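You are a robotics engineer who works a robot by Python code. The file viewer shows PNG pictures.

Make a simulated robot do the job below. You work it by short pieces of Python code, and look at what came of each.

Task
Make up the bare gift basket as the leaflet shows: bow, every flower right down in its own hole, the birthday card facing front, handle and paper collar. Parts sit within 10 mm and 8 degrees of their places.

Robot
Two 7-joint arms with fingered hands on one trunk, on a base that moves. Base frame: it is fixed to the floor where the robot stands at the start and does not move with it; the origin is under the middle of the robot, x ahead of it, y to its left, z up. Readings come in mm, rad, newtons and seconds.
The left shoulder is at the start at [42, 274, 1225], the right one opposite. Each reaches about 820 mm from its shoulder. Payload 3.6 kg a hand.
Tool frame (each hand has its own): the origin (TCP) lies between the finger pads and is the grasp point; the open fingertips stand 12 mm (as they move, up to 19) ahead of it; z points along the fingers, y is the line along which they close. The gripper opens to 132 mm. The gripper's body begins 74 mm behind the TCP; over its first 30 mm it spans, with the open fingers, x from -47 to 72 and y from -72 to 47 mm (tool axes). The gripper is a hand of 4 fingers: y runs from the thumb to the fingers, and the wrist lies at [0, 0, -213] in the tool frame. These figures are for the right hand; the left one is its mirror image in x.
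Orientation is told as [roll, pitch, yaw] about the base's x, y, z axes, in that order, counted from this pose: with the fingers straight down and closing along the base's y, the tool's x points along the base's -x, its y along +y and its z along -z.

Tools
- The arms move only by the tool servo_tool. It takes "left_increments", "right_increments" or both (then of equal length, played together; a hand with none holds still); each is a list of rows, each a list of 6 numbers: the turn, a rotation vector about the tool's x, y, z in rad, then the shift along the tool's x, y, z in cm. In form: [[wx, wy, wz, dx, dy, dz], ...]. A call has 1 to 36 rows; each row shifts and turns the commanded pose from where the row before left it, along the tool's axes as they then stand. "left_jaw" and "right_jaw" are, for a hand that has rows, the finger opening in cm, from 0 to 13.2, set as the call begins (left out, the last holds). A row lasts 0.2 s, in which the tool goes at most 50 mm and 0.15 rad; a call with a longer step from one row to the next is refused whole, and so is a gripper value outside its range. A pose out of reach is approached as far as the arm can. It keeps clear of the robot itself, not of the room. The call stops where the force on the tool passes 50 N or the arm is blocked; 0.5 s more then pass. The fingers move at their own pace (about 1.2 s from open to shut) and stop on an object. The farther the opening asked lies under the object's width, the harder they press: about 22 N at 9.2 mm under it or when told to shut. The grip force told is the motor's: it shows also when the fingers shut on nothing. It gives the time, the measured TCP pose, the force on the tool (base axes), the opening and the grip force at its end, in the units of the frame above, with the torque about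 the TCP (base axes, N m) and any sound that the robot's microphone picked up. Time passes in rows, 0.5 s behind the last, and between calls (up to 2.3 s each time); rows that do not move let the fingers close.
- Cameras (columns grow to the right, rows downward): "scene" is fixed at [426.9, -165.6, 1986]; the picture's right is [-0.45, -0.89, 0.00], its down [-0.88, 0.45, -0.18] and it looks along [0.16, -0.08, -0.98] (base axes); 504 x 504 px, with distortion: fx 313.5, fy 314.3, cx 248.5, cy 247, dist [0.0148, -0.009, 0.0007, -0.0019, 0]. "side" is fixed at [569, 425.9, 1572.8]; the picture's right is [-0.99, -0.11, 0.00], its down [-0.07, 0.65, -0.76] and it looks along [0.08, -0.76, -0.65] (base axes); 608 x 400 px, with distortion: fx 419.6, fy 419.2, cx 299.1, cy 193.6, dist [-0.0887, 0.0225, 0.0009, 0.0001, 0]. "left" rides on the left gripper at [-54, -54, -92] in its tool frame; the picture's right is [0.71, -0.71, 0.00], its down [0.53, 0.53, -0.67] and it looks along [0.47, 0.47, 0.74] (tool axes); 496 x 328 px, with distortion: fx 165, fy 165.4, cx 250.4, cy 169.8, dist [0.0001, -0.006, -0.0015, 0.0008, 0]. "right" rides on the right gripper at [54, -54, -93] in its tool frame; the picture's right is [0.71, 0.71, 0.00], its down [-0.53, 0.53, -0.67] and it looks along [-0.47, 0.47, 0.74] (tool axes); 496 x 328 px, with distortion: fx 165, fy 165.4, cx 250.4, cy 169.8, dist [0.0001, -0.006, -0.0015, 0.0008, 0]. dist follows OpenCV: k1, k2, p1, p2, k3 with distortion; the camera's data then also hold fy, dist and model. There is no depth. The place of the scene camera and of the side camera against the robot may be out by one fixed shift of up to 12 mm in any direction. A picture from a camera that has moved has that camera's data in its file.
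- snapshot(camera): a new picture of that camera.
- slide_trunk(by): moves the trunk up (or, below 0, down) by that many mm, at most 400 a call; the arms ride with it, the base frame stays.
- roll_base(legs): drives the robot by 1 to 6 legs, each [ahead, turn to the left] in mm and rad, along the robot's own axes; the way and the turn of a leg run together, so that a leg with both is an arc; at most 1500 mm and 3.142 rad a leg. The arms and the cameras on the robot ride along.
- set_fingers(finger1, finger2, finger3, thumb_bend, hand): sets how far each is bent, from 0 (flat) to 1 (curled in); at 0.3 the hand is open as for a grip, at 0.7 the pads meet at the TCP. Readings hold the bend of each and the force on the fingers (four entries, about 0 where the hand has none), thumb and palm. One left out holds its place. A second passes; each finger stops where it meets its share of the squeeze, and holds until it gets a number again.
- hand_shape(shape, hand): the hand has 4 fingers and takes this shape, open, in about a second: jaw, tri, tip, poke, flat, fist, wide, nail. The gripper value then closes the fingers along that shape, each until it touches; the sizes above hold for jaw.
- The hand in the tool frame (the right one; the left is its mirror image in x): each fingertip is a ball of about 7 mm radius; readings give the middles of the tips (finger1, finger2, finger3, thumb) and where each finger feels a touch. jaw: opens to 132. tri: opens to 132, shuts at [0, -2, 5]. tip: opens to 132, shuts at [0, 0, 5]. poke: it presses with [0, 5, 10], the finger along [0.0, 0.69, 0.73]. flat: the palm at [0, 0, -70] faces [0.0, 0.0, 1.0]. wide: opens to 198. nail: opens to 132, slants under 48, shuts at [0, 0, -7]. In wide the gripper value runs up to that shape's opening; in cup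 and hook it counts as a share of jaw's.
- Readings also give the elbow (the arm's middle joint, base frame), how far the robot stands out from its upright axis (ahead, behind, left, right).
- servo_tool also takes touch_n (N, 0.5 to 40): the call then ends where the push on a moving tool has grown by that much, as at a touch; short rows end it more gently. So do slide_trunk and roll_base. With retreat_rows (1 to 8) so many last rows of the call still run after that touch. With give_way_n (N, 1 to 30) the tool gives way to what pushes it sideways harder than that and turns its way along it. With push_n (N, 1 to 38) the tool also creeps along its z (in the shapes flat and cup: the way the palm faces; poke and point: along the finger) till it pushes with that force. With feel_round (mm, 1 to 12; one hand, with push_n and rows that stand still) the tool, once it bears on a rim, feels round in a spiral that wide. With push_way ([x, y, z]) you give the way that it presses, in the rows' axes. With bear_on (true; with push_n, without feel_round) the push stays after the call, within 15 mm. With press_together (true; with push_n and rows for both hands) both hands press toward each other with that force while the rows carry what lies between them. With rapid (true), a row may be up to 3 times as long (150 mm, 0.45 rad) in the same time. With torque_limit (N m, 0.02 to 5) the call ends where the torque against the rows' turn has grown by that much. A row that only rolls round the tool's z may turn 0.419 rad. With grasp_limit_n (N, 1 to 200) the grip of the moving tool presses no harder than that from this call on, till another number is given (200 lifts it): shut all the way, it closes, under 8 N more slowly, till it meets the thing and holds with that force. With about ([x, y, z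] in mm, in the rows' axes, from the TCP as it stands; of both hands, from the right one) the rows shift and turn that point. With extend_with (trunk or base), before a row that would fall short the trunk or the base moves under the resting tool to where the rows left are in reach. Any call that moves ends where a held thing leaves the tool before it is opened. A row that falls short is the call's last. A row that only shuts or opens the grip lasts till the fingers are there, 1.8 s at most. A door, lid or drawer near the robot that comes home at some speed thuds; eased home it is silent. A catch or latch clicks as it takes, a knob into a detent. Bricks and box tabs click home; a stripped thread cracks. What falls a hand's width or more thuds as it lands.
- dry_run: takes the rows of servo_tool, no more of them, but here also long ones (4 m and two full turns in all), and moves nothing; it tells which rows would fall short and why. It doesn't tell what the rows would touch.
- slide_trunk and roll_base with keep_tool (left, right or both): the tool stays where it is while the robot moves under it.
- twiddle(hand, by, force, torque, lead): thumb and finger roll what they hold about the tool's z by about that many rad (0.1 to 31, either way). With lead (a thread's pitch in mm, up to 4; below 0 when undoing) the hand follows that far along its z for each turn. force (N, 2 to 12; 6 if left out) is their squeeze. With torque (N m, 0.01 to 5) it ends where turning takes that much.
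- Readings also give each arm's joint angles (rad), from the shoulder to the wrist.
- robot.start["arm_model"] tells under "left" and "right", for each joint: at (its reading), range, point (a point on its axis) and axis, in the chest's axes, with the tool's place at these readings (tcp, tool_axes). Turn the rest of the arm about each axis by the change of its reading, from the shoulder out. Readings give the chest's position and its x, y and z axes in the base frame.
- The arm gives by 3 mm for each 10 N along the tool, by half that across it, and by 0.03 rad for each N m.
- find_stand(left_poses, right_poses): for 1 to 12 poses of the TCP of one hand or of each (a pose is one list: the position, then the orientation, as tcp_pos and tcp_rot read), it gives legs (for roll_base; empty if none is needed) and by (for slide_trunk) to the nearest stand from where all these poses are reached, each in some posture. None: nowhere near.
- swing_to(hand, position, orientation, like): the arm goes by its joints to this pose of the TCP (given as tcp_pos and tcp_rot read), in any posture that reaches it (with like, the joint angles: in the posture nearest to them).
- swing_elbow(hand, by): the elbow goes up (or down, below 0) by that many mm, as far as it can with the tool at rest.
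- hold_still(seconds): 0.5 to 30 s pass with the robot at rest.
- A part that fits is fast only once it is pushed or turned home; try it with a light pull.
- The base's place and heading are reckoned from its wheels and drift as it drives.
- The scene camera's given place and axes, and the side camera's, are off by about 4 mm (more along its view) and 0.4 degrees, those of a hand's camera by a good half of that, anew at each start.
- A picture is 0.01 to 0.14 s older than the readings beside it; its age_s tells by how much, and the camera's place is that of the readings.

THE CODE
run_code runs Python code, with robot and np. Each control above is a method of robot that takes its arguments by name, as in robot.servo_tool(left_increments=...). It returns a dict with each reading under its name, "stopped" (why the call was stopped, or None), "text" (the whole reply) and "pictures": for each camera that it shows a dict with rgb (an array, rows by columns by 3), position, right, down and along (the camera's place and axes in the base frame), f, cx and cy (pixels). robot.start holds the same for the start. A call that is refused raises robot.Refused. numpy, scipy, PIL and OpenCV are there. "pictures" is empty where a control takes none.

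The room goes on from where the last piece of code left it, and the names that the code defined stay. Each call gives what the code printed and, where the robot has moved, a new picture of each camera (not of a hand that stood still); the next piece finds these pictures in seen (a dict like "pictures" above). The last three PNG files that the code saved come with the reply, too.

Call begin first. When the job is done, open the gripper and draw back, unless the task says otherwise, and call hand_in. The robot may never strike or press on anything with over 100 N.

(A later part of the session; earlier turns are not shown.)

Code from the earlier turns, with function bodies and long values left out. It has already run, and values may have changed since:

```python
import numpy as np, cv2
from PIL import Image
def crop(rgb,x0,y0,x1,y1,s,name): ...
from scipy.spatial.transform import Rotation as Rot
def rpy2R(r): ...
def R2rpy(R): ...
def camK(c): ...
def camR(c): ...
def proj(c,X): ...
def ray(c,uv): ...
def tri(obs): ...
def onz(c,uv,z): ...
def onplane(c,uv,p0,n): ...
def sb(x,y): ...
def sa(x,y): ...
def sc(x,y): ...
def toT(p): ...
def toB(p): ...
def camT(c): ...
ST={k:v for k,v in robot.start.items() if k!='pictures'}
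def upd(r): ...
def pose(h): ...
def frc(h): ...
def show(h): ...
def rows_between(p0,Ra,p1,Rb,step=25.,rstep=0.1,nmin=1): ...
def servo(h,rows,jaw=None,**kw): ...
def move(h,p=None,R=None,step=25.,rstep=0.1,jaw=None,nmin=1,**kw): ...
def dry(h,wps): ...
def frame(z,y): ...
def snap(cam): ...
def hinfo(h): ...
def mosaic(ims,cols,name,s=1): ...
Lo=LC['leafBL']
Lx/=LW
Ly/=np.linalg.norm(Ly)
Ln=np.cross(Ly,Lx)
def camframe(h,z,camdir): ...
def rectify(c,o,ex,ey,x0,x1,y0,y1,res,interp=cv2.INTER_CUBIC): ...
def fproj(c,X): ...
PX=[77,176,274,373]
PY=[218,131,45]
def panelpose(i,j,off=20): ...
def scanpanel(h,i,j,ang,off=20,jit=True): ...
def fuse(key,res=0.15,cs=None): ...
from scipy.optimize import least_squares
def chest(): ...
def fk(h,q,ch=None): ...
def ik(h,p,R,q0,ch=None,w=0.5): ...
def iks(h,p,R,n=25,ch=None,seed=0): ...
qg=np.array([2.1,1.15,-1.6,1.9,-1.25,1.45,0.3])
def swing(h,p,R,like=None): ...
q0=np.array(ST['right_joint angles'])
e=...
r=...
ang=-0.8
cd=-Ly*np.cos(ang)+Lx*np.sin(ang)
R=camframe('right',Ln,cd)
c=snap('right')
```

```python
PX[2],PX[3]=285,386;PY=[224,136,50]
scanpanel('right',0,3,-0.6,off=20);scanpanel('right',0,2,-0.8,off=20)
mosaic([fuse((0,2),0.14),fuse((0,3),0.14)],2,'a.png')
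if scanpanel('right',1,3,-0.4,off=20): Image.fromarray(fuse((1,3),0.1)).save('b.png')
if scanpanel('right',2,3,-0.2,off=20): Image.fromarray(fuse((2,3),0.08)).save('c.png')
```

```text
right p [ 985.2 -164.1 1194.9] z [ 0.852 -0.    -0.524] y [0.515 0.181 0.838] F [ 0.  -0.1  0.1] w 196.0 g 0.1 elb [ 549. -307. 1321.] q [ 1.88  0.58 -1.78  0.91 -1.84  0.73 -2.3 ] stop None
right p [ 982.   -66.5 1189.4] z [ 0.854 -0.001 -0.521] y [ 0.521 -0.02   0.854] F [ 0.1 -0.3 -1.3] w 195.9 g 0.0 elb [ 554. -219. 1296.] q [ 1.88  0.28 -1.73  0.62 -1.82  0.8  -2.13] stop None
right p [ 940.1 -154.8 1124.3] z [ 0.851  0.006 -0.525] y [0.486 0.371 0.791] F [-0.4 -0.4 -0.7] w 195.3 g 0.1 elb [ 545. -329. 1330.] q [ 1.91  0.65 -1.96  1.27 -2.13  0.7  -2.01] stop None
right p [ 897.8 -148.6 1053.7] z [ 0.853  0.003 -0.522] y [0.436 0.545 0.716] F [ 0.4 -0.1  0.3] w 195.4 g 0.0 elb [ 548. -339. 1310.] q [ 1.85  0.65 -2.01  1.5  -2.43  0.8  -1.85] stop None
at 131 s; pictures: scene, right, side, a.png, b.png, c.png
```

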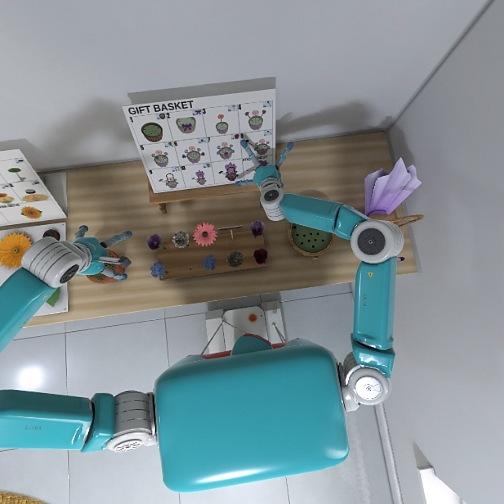

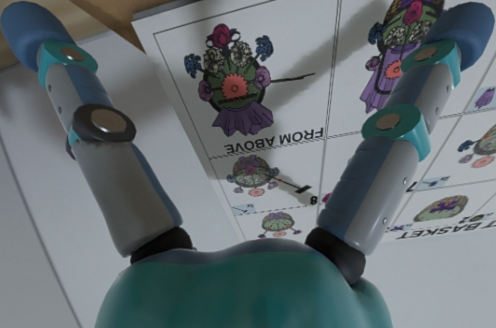

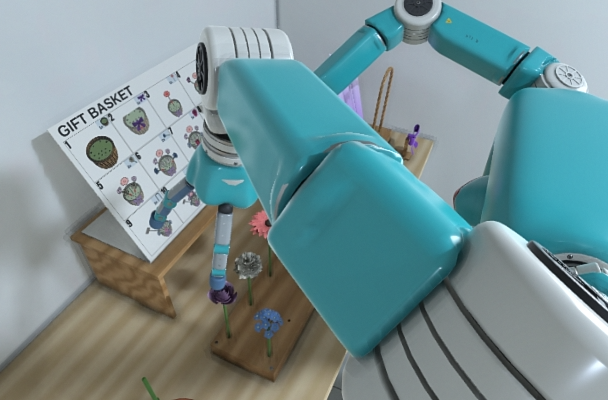

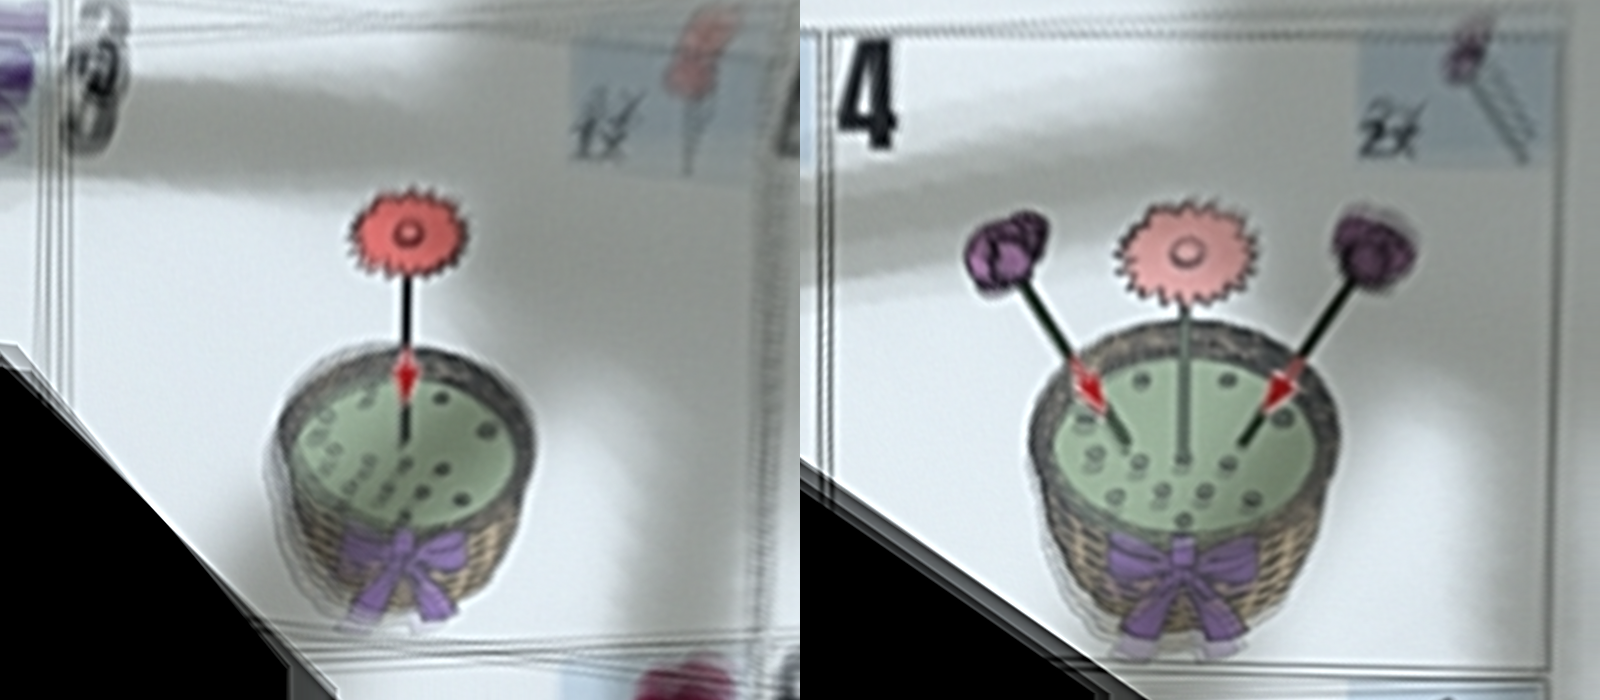

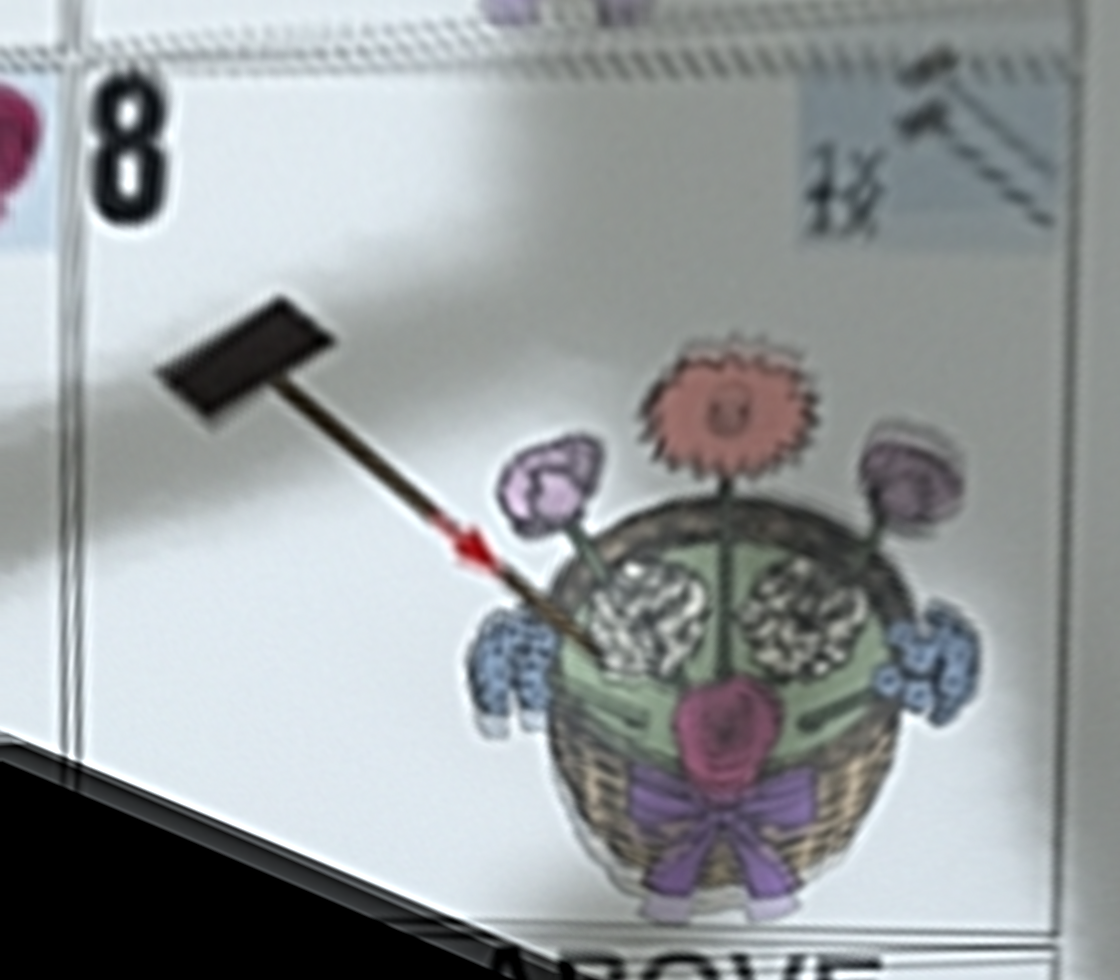

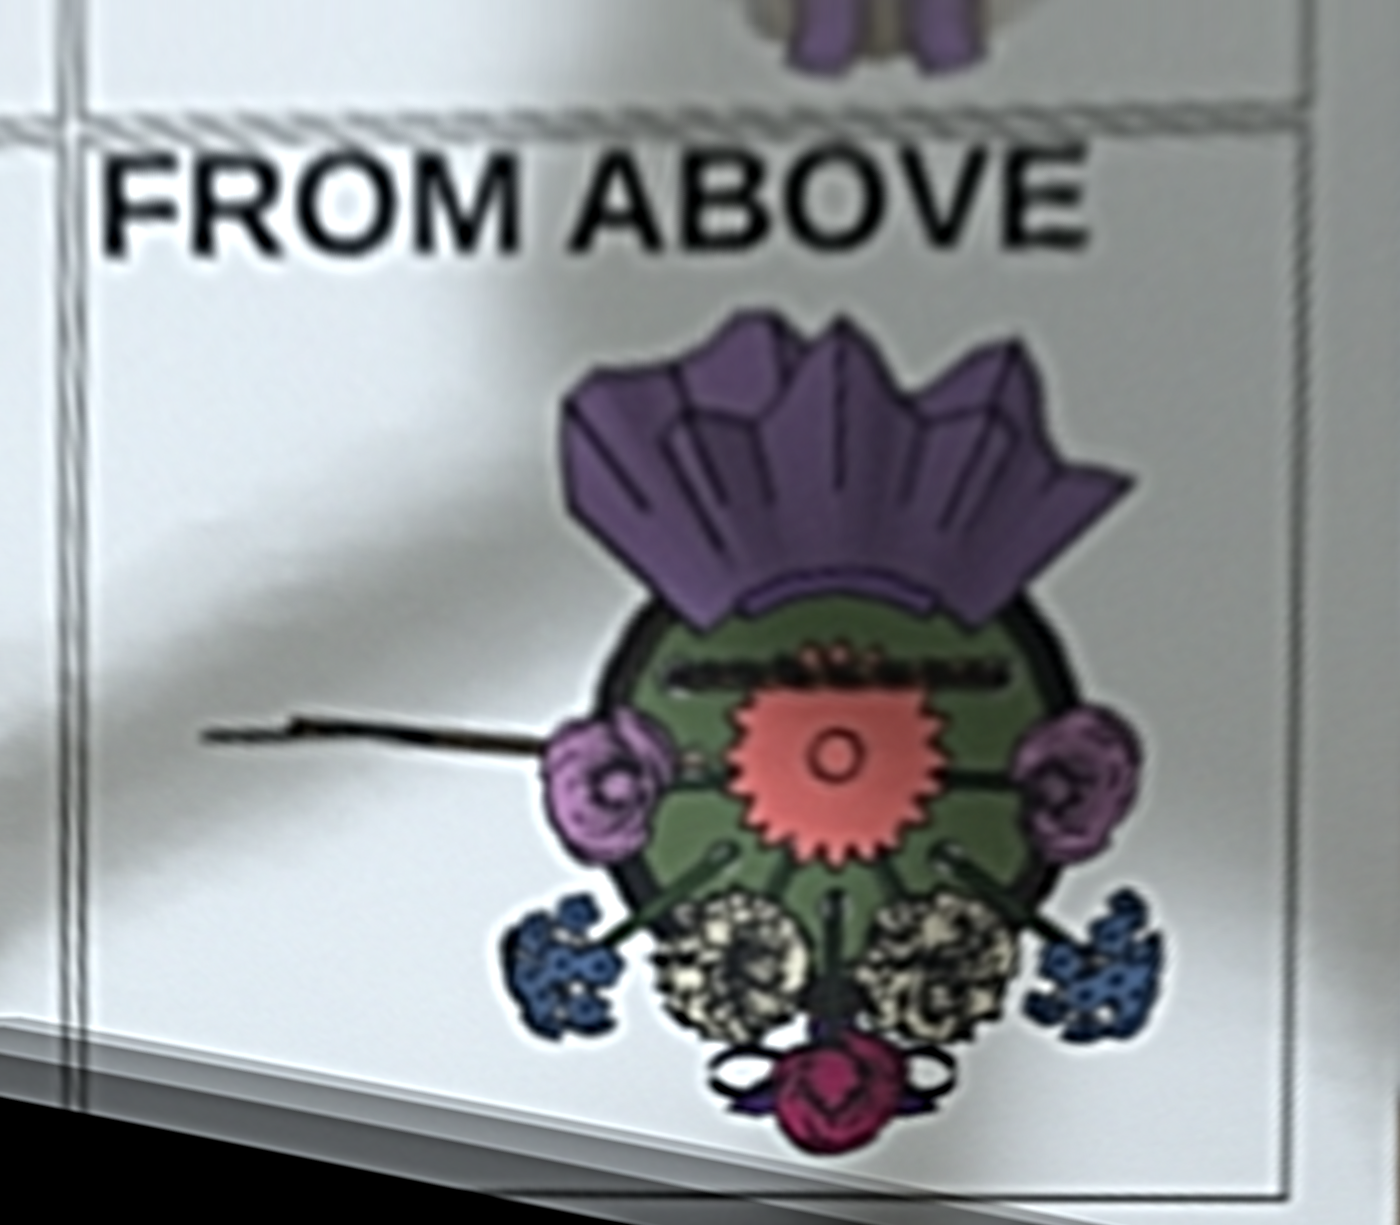

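```python
p,R=pose('right')
move('right',p-Ln*60+[0,0,90],R)
upd(robot.hand_shape(shape='jaw',hand='right'))
def az(a): return np.array([np.cos(np.radians(a)),np.sin(np.radians(a)),0])
DOWN=np.array([0,0,-1.])
R=camframe('right',DOWN,az(120))
print(dry('right',[([680,-300,1150],R),([670,-330,1000],R)])['text'][:200])
move('right',[680,-300,1150],R,step=30,rstep=0.12);show('right')
move('right',[670,-330,1010],R,step=30,rstep=0.12);show('right')
c=snap('right');crop(c['rgb'],0,0,496,328,3,'a.png')
```

```text
every row is in reach
right fingertips at the last pose, as now bent (base frame): [[566.0, -474.0, 993.0], [589.0, -576.0, 997.0], [484.0, -596.0, 996.0], [464.0, -492.0, 995.0]]
right p [ 681.5 -301.1 1150. ] z [ 0.006 -0.004 -1.   ] y [ 0.966 -0.258  0.007] F [-1.1  0.4 -0.6] w 131.6 g 0.1 elb [ 438. -462. 1396.] q [ 2.16  1.2  -1.97  1.66 -1.    1.4  -2.2 ] stop None
right p [ 667.  -330.4 1009. ] z [-0.004 -0.004 -1.   ] y [ 0.967 -0.256 -0.003] F [ 0.4 -0.6 -0.4] w 131.6 g 0.2 elb [ 453. -485. 1342.] q [ 1.92  1.23 -2.06  1.82 -1.2   1.11 -2.15] stop None
at 137 s; pictures: scene, right, side, a.png
```

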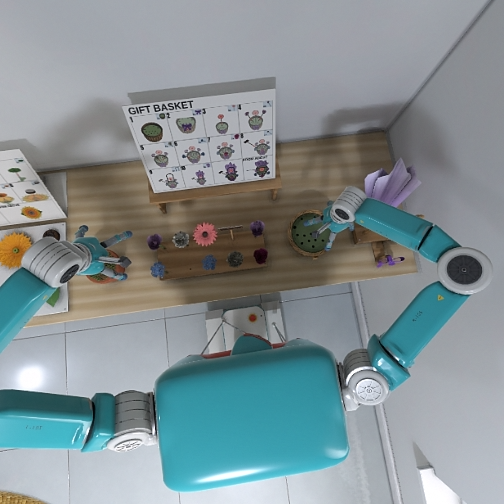

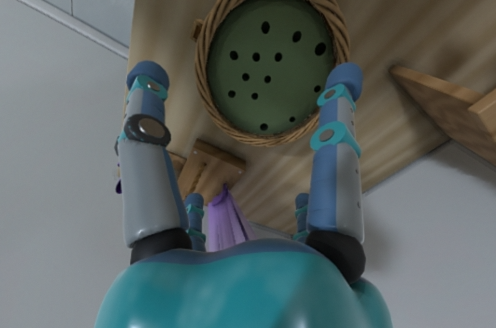

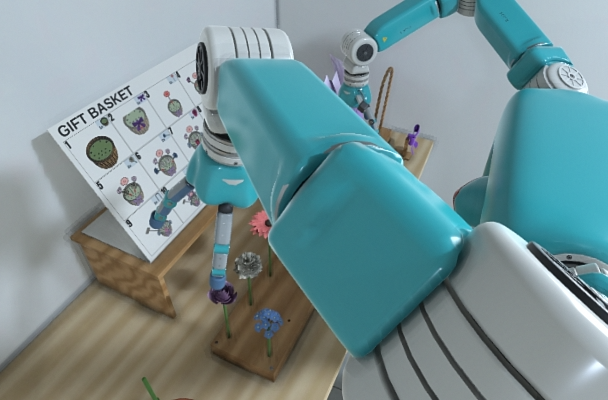

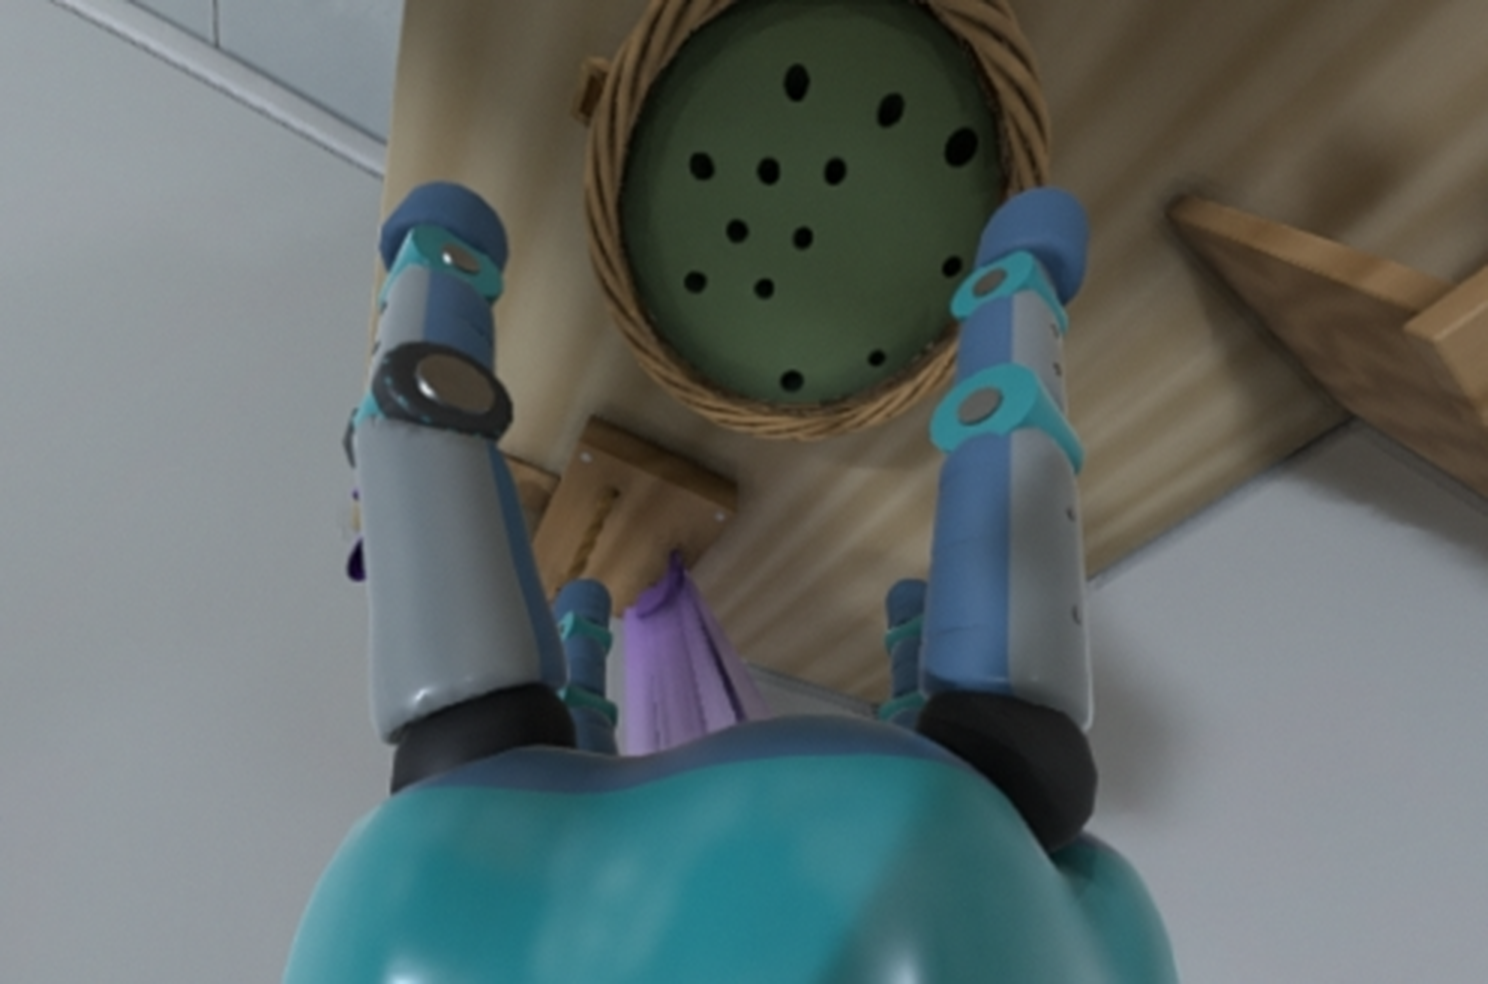

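```python
def shot(h):
    c=snap(h);c['tp'],c['tR']=pose(h);c['h']=h;return c
def blobs(c,amin=5,amax=500):
    im=c['rgb'].astype(np.float32);g=im[...,1]
    bg=cv2.morphologyEx(cv2.GaussianBlur(g,(0,0),0.7),cv2.MORPH_CLOSE,cv2.getStructuringElement(cv2.MORPH_ELLIPSE,(23,23)))
    rat=g/np.maximum(bg,1)
    m=(rat<0.55).astype(np.uint8)
    n,lab,st,cen=cv2.connectedComponentsWithStats(m)
    out=[]
    for k in range(1,n):
        if not amin<=st[k,4]<=amax: continue
        mk=(lab==k).astype(np.uint8)
        d1=cv2.dilate(mk,np.ones((3,3),np.uint8));d3=cv2.dilate(mk,np.ones((7,7),np.uint8));ring=(d3>0)&(d1==0)
        px=im[ring];gr=(px[:,1]>px[:,0]*1.06)&(px[:,1]>px[:,2]*1.12)
        if gr.mean()<0.8: continue
        b=np.median(g[ring]);lo=np.percentile(g[mk>0],20)
        w=np.clip((b-g)/(b-lo),0,1)*d1;w[w<0.15]=0
        ys,xs=np.nonzero(w);ww=w[ys,xs]
        out.append((np.sum(xs*ww)/ww.sum(),np.sum(ys*ww)/ww.sum(),ww.sum()))
    return np.array(out).reshape(-1,3)
c=shot('right');print(blobs(c))
names=['G','PL','PR','WL','WR','BL','BR','M','C','HL','HR','KL','KR']
px={'G':(802,238),'PL':(835,171),'PR':(764,288),'WL':(768,171),'WR':(737,231),'BL':(796,82),'BR':(695,282),'M':(701,166),'C':(890,110),'HL':(960,147),'HR':(791,380),'KL':(952,266),'KR':(877,357)}
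H={k:onz(c,((v[0]+.5)/3-.5,(v[1]+.5)/3-.5),890) for k,v in px.items()}
for k in names: print(k,H[k].round(1))
BV=[c]
Bc=H['G'].copy()
def viewpose(h,target,z,camdir,dist=200,off=30):
    R=camframe(h,z,camdir);cd=R@np.array([-1 if h=='left' else 1,-1,0])/2**.5
    return np.array(target)-R[:,2]*(dist-93)-cd*off,R
for a,tilt,dist in [(150,0,180),(90,0,170),(60,0.25,200),(20,0,170),(-20,0.2,180),(-60,0,170),(-100,0,220)]:
    z=DOWN+az(a)*tilt
    p,R=viewpose('right',Bc,z,az(a),dist,15)
    t=dry('right',[(p,R)])['text'].split('\n')[0]
    print(a,p.round(0),t[:150])
```

```text
[[265.048  27.171  76.906]
 [296.351  36.285  73.431]
 [233.485  54.972  59.074]
 [255.744  56.579  51.617]
 [277.876  56.68   51.639]
 [245.262  76.538  42.085]
 [267.148  78.901  37.667]
 [317.049  88.446  34.653]
 [231.338  93.546  39.554]
 [254.321  95.672  32.645]
 [291.971 119.002  23.491]
 [263.375 126.719  41.019]]
G [ 670.5 -298.7  890. ]
PL [ 668.5 -274.8  890. ]
PR [ 667.3 -322.   890. ]
WL [ 647.8 -286.8  890. ]
WR [ 647.5 -309.2  890. ]
BL [ 643.  -261.6  890. ]
BR [ 641.6 -334.2  890. ]
M [ 626.3 -297.6  890. ]
C [ 674.2 -251.6  890. ]
HL [ 702.  -247.1  890. ]
HR [ 699.6 -350.9  890. ]
KL [ 728.1 -276.8  890. ]
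KR [ 727.1 -321.8  890. ]
150 [ 683. -306.  977.] every row is in reach
90 [ 670. -314.  967.] every row is in reach
60 [ 650. -334.  990.] every row is in reach
20 [ 656. -304.  967.] every row is in reach
-20 [ 641. -288.  972.] every row is in reach
-60 [ 663. -286.  967.] right hand would fall short: row 5, 6, 7, 8, 9, 10, 11, 12, 13 (row 5: joint 7 at its end (1 is at the shoulder); short by 4.0 mm and 0.227 rad; anoth
-100 [ 673. -284. 1017.] right hand would fall short: row 5, 6, 7, 8, 9, 10 (row 5: joint 7 at its end (1 is at the shoulder); short by 5.0 mm and 0.227 rad; another posture o
at 137 s; pictures: scene, side
```

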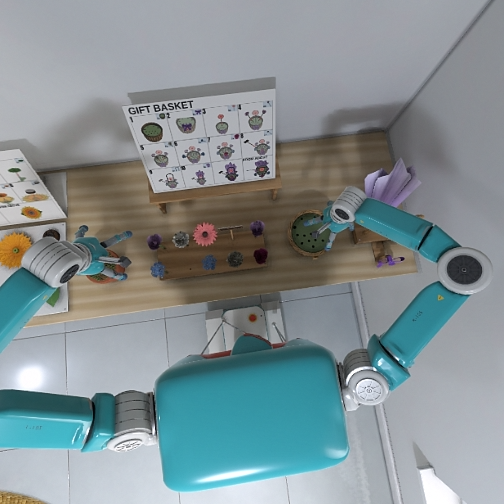

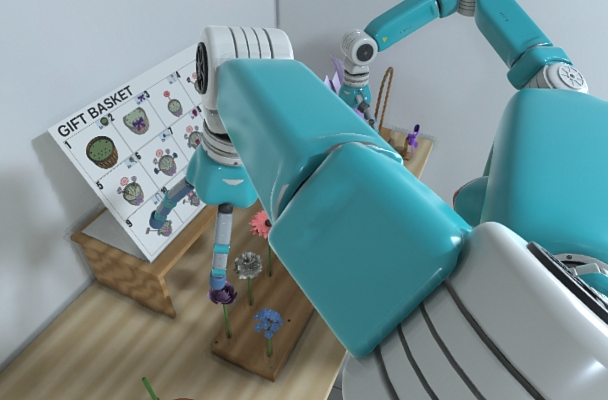

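```python
def go(h,p,R,step=30,rstep=0.13,**kw):
    t=dry(h,[(p,R)])['text'].split('\n')[0]
    if not t.startswith('every'): print('NOT REACHED',np.round(p),t[:260]);return False
    r=move(h,p,R,step=step,rstep=rstep,**kw)
    return not r['stopped']
for a,tilt,dist in [(150,0,180),(90,0,170),(60,0.25,200),(20,0,170),(-20,0.2,180),(-60,0,170),(-100,0,220),(-130,0,175)]:
    z=DOWN+az(a)*tilt
    p,R=viewpose('right',Bc,z,az(a),dist,15)
    if go('right',p,R):
        BV.append(shot('right'));print(a,toT(ST['right_elbow']).round(0),len(blobs(BV[-1])))
mosaic([c['rgb'][0:200,100:400] for c in BV],3,'a.png',1.7)
```

```text
150 [ 484. -468. 1321.] 11
90 [ 478. -464. 1340.] 13
60 [ 414. -521. 1336.] 13
20 [ 476. -465. 1344.] 13
-20 [ 467. -472. 1353.] 12
-60 [ 487. -457. 1330.] 12
-100 [ 476. -451. 1364.] 11
-130 [ 491. -440. 1348.] 12
at 150 s; pictures: scene, right, side, a.png
```

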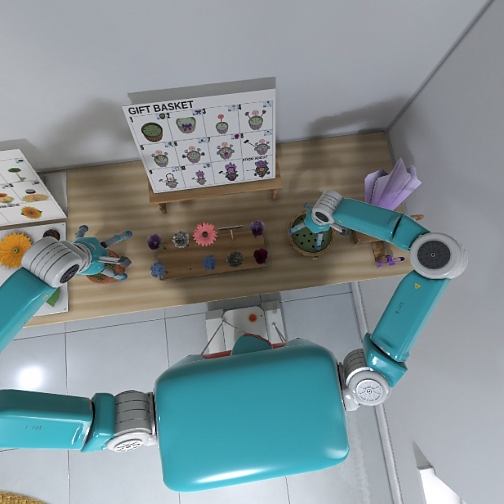

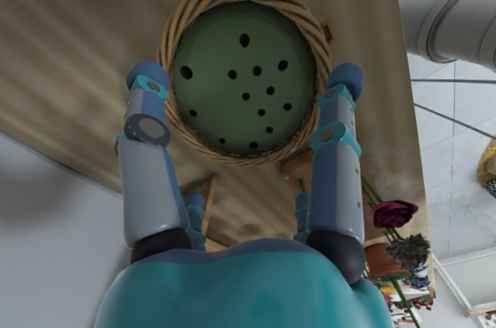

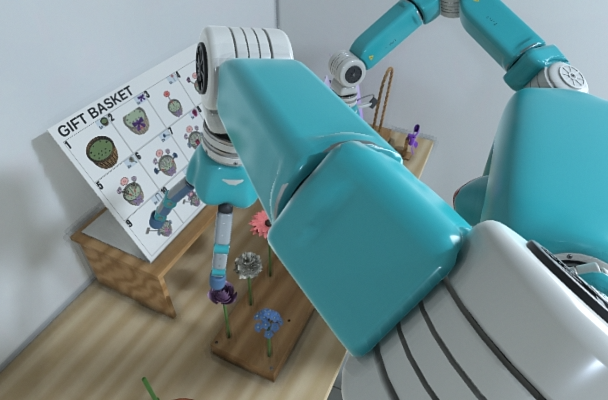

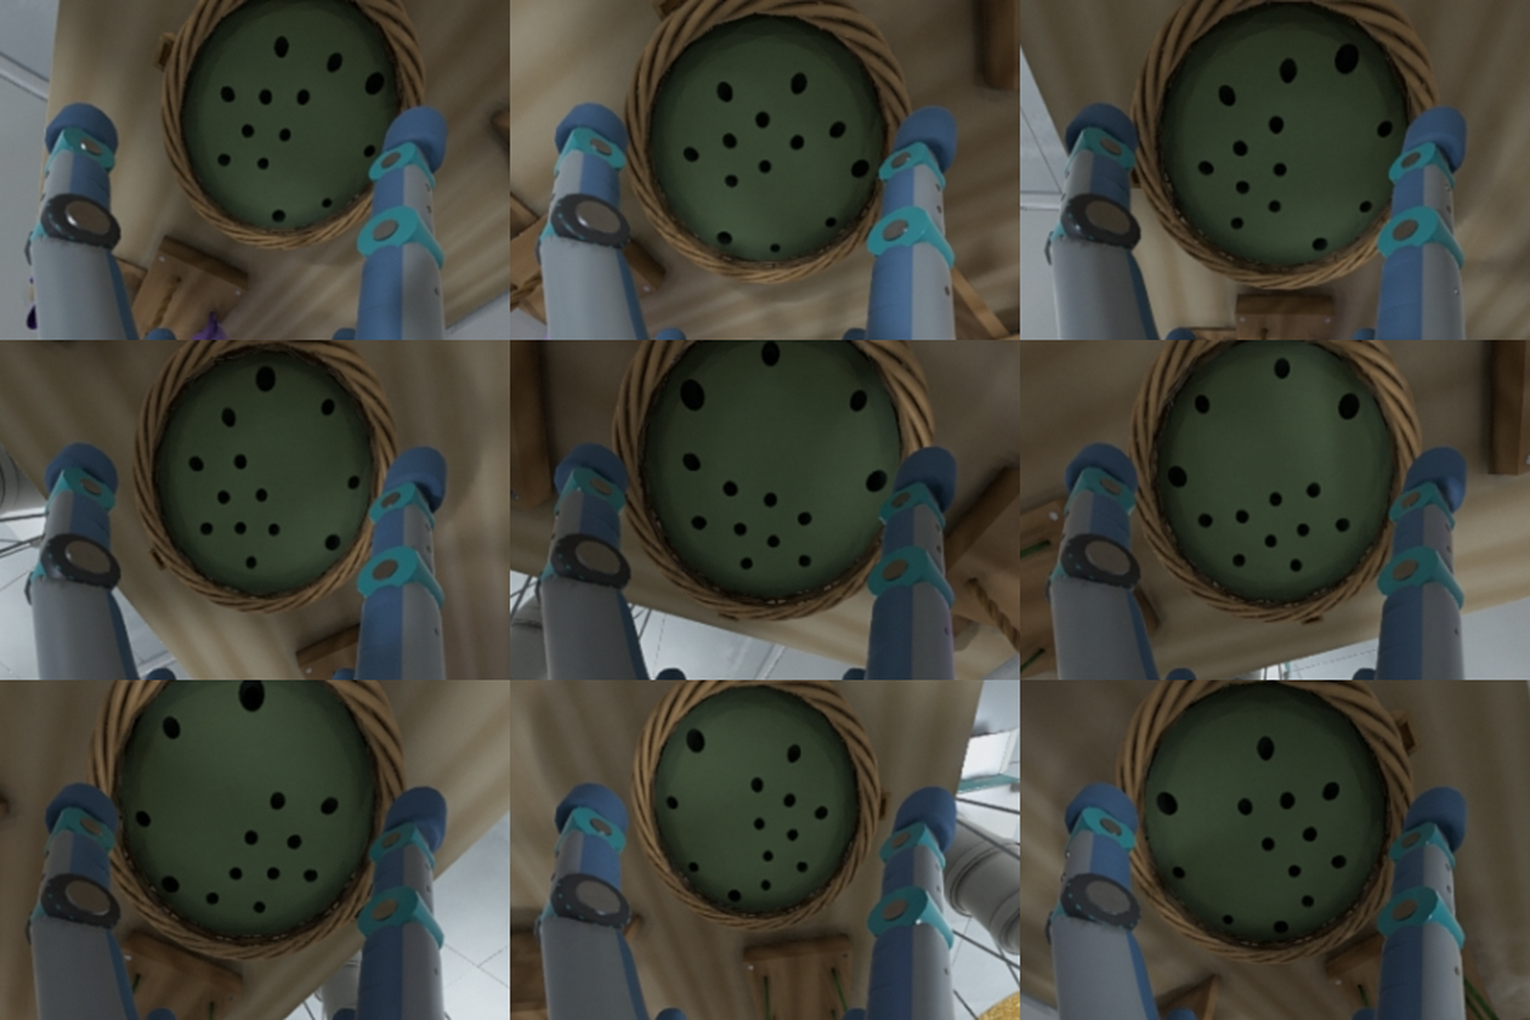

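```python
from scipy.optimize import linear_sum_assignment
for c in BV[:4]:
    print((c['tR'].T@(c['position']-c['tp'])).round(2),(camR(c)@c['tR']).round(4).ravel())
def match(c,H,keys=None,tol=6,shift=True):
    b=blobs(c);keys=list(H) if keys is None else keys
    if len(b)==0: return {}
    b=b[(b[:,1]>7)]
    uv=fproj(c,np.array([H[k] for k in keys]))
    best=(-1,None)
    cand=[np.zeros(2)]+([b[i,:2]-uv[j] for i in range(len(b)) for j in range(len(keys)) if np.linalg.norm(b[i,:2]-uv[j])<25] if shift else [])
    for s in cand:
        D=np.linalg.norm(uv[:,None]+s-b[None,:,:2],axis=2).min(0)
        sc_=np.sum(np.exp(-(D/4)**2))
        if sc_>best[0]:best=(sc_,s)
    D=np.linalg.norm(uv[:,None]+best[1]-b[None,:,:2],axis=2)
    ii,jj=linear_sum_assignment(np.minimum(D,20))
    return {keys[i]:b[j] for i,j in zip(ii,jj) if D[i,j]<tol}
H={k:onz(BV[0],((v[0]+.5)/3-.5,(v[1]+.5)/3-.5),880) for k,v in px.items()}
for it in range(3):
    M=[match(c,H,tol=7) for c in BV];print([len(m) for m in M])
    for k in names:
        obs=[(c,m[k][:2]) for c,m in zip(BV,M) if k in m]
        if len(obs)>2: H[k],e=tri(obs)
        if it==2:print(k,H[k].round(1),e.round(1))
```

```text
[ 54.24 -54.21 -94.51] [ 0.708  0.707 -0.002 -0.525  0.524 -0.671 -0.473  0.475  0.742]
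[ 54.13 -53.45 -93.79] [ 0.708  0.706  0.001 -0.524  0.527 -0.669 -0.473  0.473  0.743]
[ 54.11 -54.44 -92.58] [ 0.706  0.709 -0.003 -0.527  0.522 -0.67  -0.473  0.474  0.742]
[ 54.47 -53.57 -92.53] [ 0.707  0.708  0.    -0.526  0.525 -0.669 -0.473  0.472  0.744]
[12, 11, 13, 13, 13, 12, 12, 11, 12]
[12, 11, 13, 13, 13, 12, 12, 11, 12]
[12, 11, 13, 13, 13, 12, 12, 11, 12]
G [ 674.6 -300.3  875.9] [1.3 0.9 1.4 1.2 0.9 0.8 0.3 1.8 0.5]
PL [ 672.3 -275.1  875.9] [1.3 1.1 1.4 1.2 0.8 0.8 0.1 1.8 0.5]
PR [ 671.1 -325.2  875.8] [1.4 0.9 1.4 1.1 0.8 0.8 0.2 1.7 0.5]
WL [ 650.3 -287.8  875.8] [1.3 1.1 1.3 1.3 0.8 0.8 0.1 1.8 0.3]
WR [ 649.8 -311.7  875.9] [1.3 1.1 1.3 1.1 0.7 0.8 0.2 1.7 0.4]
BL [ 645.3 -261.   875.9] [1.4 1.2 1.1 1.3 0.8 0.8 0.3 1.8 0.3]
BR [ 643.6 -338.2  875.9] [1.3 1.1 1.4 1.2 0.8 0.8 0.2 1.6 0.4]
M [ 627.4 -299.3  875.9] [1.3 1.4 1.2 1.2 0.8 0.8 0.  1.6 0.2]
C [ 678.5 -250.4  876. ] [1.3 1.1 1.3 1.3 0.8 0.9 0.1 2.  0.5]
HL [ 708.  -245.2  875.8] [0.7 0.9 1.7 0.5]
HR [ 705.9 -356.4  875.8] [1.4 1.4 1.1 1.  0.9 0.7 1.7 0.7]
KL [ 735.6 -277.2  876.5] [1.1 1.3 1.2 0.9 0.9 0.5 1.1]
KR [ 734.9 -325.6  876.1] [1.2 0.5 1.7 1.1 1.  0.7 0.5 2.  1.2]
at 150 s; pictures: none, as the robot has not moved
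```

```python
def nominal_mount(cs):
    t=np.mean([c['tR'].T@(c['position']-c['tp']) for c in cs],0)
    R=Rot.from_matrix([camR(c)@c['tR'] for c in cs]).mean().as_matrix()  # tool->cam
    return t,R
MN={'right':nominal_mount(BV)};print(MN)
MC={'right':(MN['right'][0].copy(),MN['right'][1].copy())}
def toolpose(c):
    t,Rm=MN[c['h']]
    R2=camR(c).T@Rm
    R=Rot.from_matrix([R2,c['tR']]).mean().as_matrix()
    p=(c['tp']+c['position']-R@t)/2
    return p,R
def mkcam(c,p,R,mount):
    t,Rm=mount;d=dict(c);W=Rm@R.T
    d['position']=p+R@t;d['right'],d['down'],d['along']=W;d['p']=p;d['R']=R
    return d
def cal(c):
    p,R=toolpose(c);return mkcam(c,p,R,MC[c['h']])
def BA(views,Ms,H,h,fixH=False):
    TP=[toolpose(c) for c in views];n=len(views)
    def unpack(x):
        mount=(MN[h][0]+x[:3],Rot.from_rotvec(x[3:6]*1e-3).as_matrix()@MN[h][1])
        HH={k:np.array([H[k][0]+x[7+2*i],H[k][1]+x[8+2*i],H['G'][2]+x[6]]) for i,k in enumerate(names)}
        e=x[33:].reshape(n,6)
        cams=[mkcam(c,p+e[i,:3],Rot.from_rotvec(e[i,3:]*1e-3).as_matrix()@R,mount) for i,(c,(p,R)) in enumerate(zip(views,TP))]
        return mount,HH,e,cams
    def f(x):
        mount,HH,e,cams=unpack(x);res=[x[:3]/2.0,x[3:6]/3.0,(e[:,:3]/0.4).ravel(),(e[:,3:]/1.2).ravel()]
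        for c,m in zip(cams,Ms):
            ks=list(m);res.append(((fproj(c,np.array([HH[k] for k in ks]))-np.array([m[k][:2] for k in ks]))/0.12).ravel())
        return np.concatenate(res)
    s=least_squares(f,np.zeros(33+6*n),loss='soft_l1')
    mount,HH,e,cams=unpack(s.x)
    cov=np.linalg.inv(s.jac.T@s.jac)
    print('mount',s.x[:6].round(2),'sd',np.sqrt(np.diag(cov))[:9].round(2),'pix rms',0.12*np.sqrt(np.mean(s.fun[6+6*n:]**2)));print(e.round(1))
    return mount,HH,cams
mount,H,BVc=BA(BV,M,H,'right');MC['right']=mount
for k in names: print(k,H[k].round(2),(H[k]-H['G']).round(2))
# hole outlines on the foam plane
ims=[rectify(c,H['G'],[0,-1,0],[1,0,0],-75,75,-95,80,0.15).astype(float) for c in BVc]
A=np.median(ims,0);Image.fromarray(np.clip(A*2.2,0,255).astype(np.uint8)).save('a.png')
```

```text
{'right': (array([ 53.952, -53.69 , -93.756]), array([[ 0.707,  0.707, -0.   ],
       [-0.526,  0.526, -0.669],
       [-0.473,  0.473,  0.744]]))}
mount [-0.13  0.16 -3.11 -1.75 -1.54 -3.69] sd [0.52 0.53 2.3  1.6  2.9  3.75 1.95 0.22 0.18] pix rms 0.07519799558481159
[[ 0.4 -0.1  0.2 -0.1 -0.3 -0.3]
 [-0.1  0.1 -0.2  0.2  0.  -6.4]
 [ 0.4 -0.3  0.3 -0.4 -0.2 -0.6]
 [-1.2  0.2 -0.4  0.2  0.6  2.3]
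 [ 0.4  0.4  0.4  0.3 -0.4  0. ]
 [-0.3  0.  -0.1  0.1  0.2 -0.5]
 [ 0.1 -0.1  0.5 -0.2 -0.   2.1]
 [-1.1  0.1 -0.1  0.1  0.5  1.5]
 [ 0.1 -0.6 -0.9 -0.2  0.5 -0.7]]
G [ 674.33 -300.4   878.42] [0. 0. 0.]
PL [ 672.07 -275.19  878.42] [-2.26 25.21  0.  ]
PR [ 670.83 -325.41  878.42] [ -3.49 -25.01   0.  ]
WL [ 650.03 -287.83  878.42] [-24.3   12.57   0.  ]
WR [ 649.48 -311.78  878.42] [-24.85 -11.38   0.  ]
BL [ 645.09 -261.02  878.42] [-29.24  39.39   0.  ]
BR [ 643.21 -338.36  878.42] [-31.12 -37.96   0.  ]
M [ 627.09 -299.3   878.42] [-47.24   1.1    0.  ]
C [ 678.37 -250.38  878.42] [ 4.04 50.02  0.  ]
HL [ 708.41 -245.32  878.42] [34.08 55.08  0.  ]
HR [ 705.58 -356.77  878.42] [ 31.25 -56.36   0.  ]
KL [ 735.96 -277.52  878.42] [61.64 22.88  0.  ]
KR [ 734.83 -325.98  878.42] [ 60.5  -25.58   0.  ]
at 150 s; pictures: a.png
```

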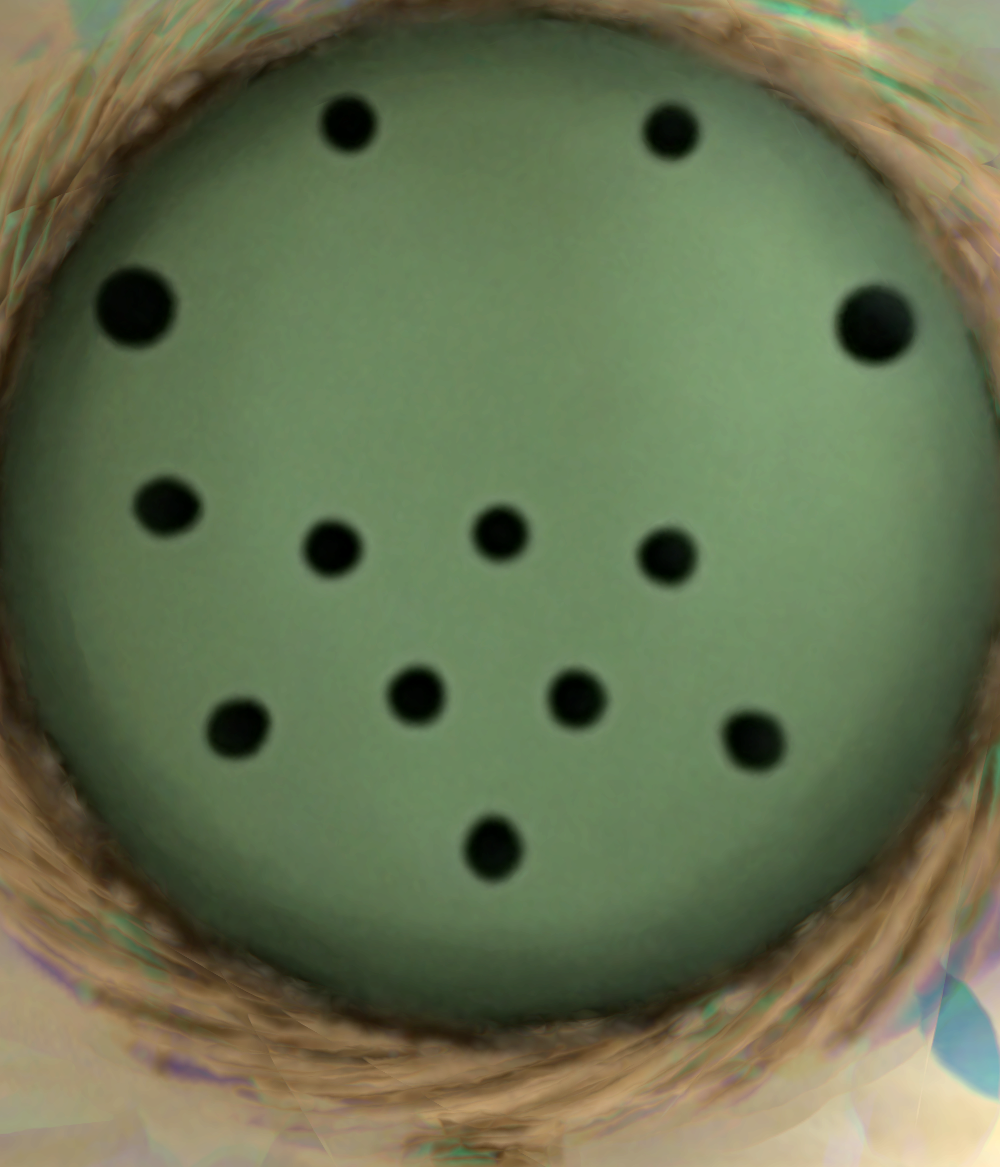

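```python
print(np.round(ST['right_joint angles'],2))
SV=[]
sock=np.array([590,-298,885.])
for a,z,dist,off in [(-140,[0.15,0.1,-1],150,10),(-150,[0.0,0,-1],150,-25),(-100,[0,0,-1],150,30)]:
    p,R=viewpose('right',sock,z,az(a),dist,off)
    print(p)
    if go('right',p,R):
        SV.append(shot('right'));show('right')
mosaic([c['rgb'][20:220,140:360] for c in SV],3,'a.png',2.5)
```

```text
[ 1.95  1.03 -2.18  1.77 -1.14  0.94  2.28]
[ 589.104 -297.256  942.859]
right p [ 588.  -298.3  943.7] z [ 0.15   0.101 -0.984] y [0.08  0.99  0.114] F [ 0.7  0.1 -0.6] w 131.6 g 0.0 elb [ 428. -518. 1325.] q [ 1.84  1.35 -2.15  2.26 -1.7   0.78  2.87] stop None
[ 568.349 -310.5    942.   ]
right p [ 569.3 -310.9  941.3] z [-0.007  0.002 -1.   ] y [ 0.255  0.967 -0.   ] F [ 0.3  0.9 -0.3] w 131.6 g 0.1 elb [ 442. -505. 1328.] q [ 1.85  1.3  -2.15  2.21 -1.52  0.93  2.94] stop None
[ 595.209 -268.456  942.   ]
right p [ 595.1 -268.1  940.1] z [ 0.001 -0.008 -1.   ] y [-0.574  0.819 -0.007] F [ 0.  -0.1  0.4] w 131.6 g 0.1 elb [ 476. -473. 1324.] q [ 1.83  1.14 -2.06  2.12 -1.48  0.95  2.14] stop None
at 154 s; pictures: scene, right, side, a.png
```

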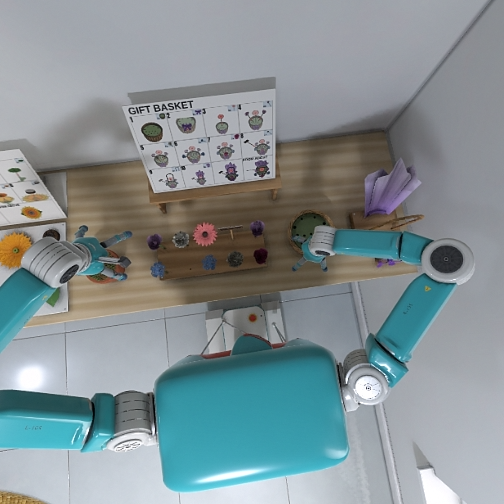

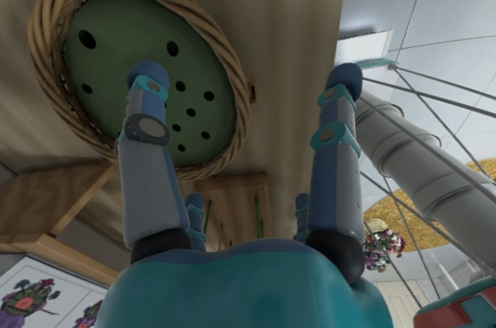

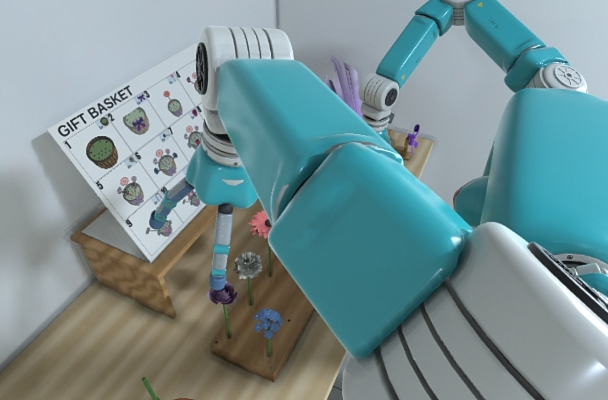

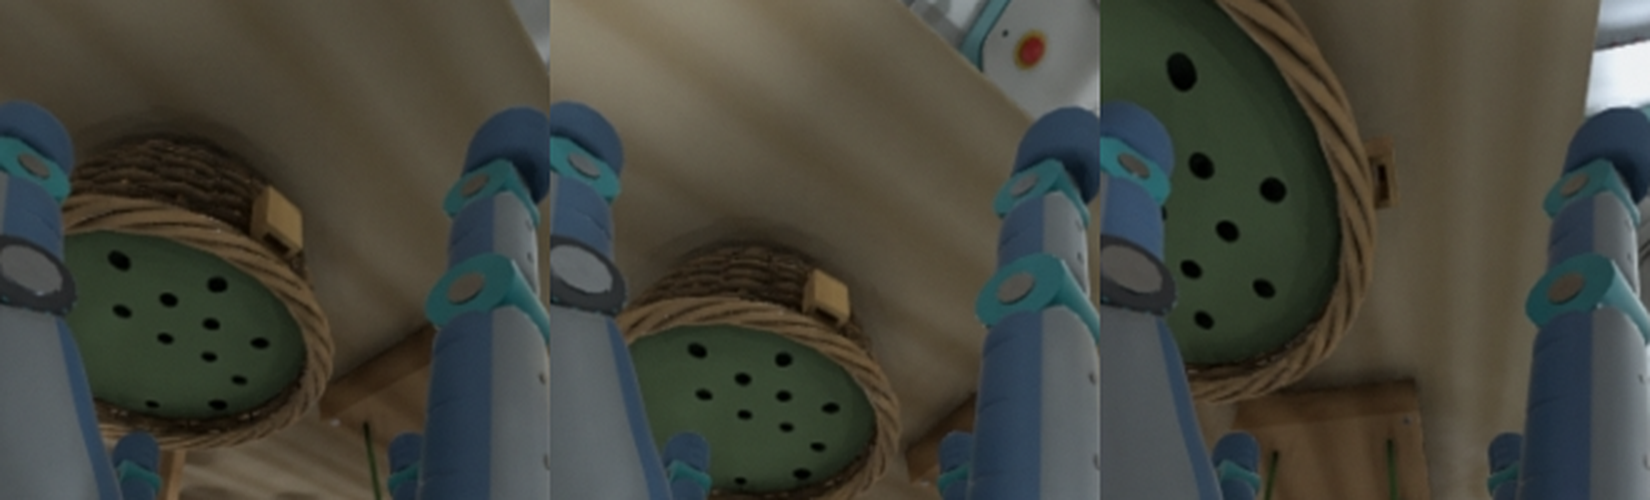

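```python
def refine(c,sp=0.7,sr=1.5,keys=None,verbose=True,tol=5):
    c0=cal(c);m=match(c0,H,keys,tol=tol);ks=list(m)
    if len(ks)<1: print('no holes');return c0
    mount=MC[c['h']];p,R=c0['p'],c0['R']
    mk=lambda x:mkcam(c,p+x[:3],Rot.from_rotvec(x[3:]*1e-3).as_matrix()@R,mount)
    f=lambda x:np.r_[x[:3]/sp,x[3:]/sr,((fproj(mk(x),np.array([H[k] for k in ks]))-np.array([m[k][:2] for k in ks]))/0.15).ravel()]
    s=least_squares(f,np.zeros(6),loss='soft_l1')
    if verbose: print('refine',ks,s.x.round(1),'rms px',(0.15*np.sqrt(np.mean(s.fun[6:]**2))).round(2))
    return mk(s.x)
def gridimg(im,x0,x1,y0,y1,res,step=5,gain=1.0):
    im=np.clip(im.astype(float)*gain,0,255).astype(np.uint8).copy()
    for x in np.arange(np.ceil(x0/step)*step,x1,step):
        u=int(round((x-x0)/res));cv2.line(im,(u,0),(u,8),(255,255,0),1);cv2.putText(im,str(int(x)),(u-8,20),0,0.35,(255,255,0),1)
        for y in np.arange(np.ceil(y0/step)*step,y1,step):
            v=int(round((y1-y)/res));cv2.circle(im,(u,v),1,(0,255,255),-1)
    for y in np.arange(np.ceil(y0/step)*step,y1,step):
        v=int(round((y1-y)/res));cv2.line(im,(0,v),(8,v),(255,255,0),1);cv2.putText(im,str(int(y)),(10,v+4),0,0.35,(255,255,0),1)
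    return im
byaw=np.arctan2(*(H['HL']-H['HR'])[[0,1]]);print(np.degrees(byaw))
bx=(H['HR']-H['HL']);bx/=np.linalg.norm(bx);bz=np.array([0,0,1.]);by=np.cross(bz,bx);print(bx,by)
def B(x,y,z=0): return H['G']+bx*x+by*y+bz*z
SVc=[refine(c) for c in SV]
cs=[SVc[0],SVc[1],SVc[2],BVc[0]]
ims=[]
for z in (4,8,12):
    for c in cs:
        ims.append(gridimg(rectify(c,B(0,0,z),bx,by,-20,20,-100,-70,0.1),-20,20,-100,-70,0.1,5,2))
mosaic(ims,4,'a.png')
```

```text
1.4542156064027933
[-0.025 -1.     0.   ] [ 1.    -0.025  0.   ]
refine ['G', 'PL', 'PR', 'WL', 'WR', 'BL', 'BR', 'M', 'C'] [-1.3  0.3 -1.  -0.   0.4  0.1] rms px 0.06
refine ['G', 'PL', 'PR', 'WL', 'WR', 'BL', 'BR', 'M', 'C'] [-0.7  1.1 -0.2 -0.4  0.1  2.3] rms px 0.08
refine ['PL', 'WL', 'WR', 'BL', 'BR', 'M', 'C', 'HR', 'KR'] [-1.4  0.1  0.7 -0.5  0.2 -5.2] rms px 0.12
at 154 s; pictures: a.png
```

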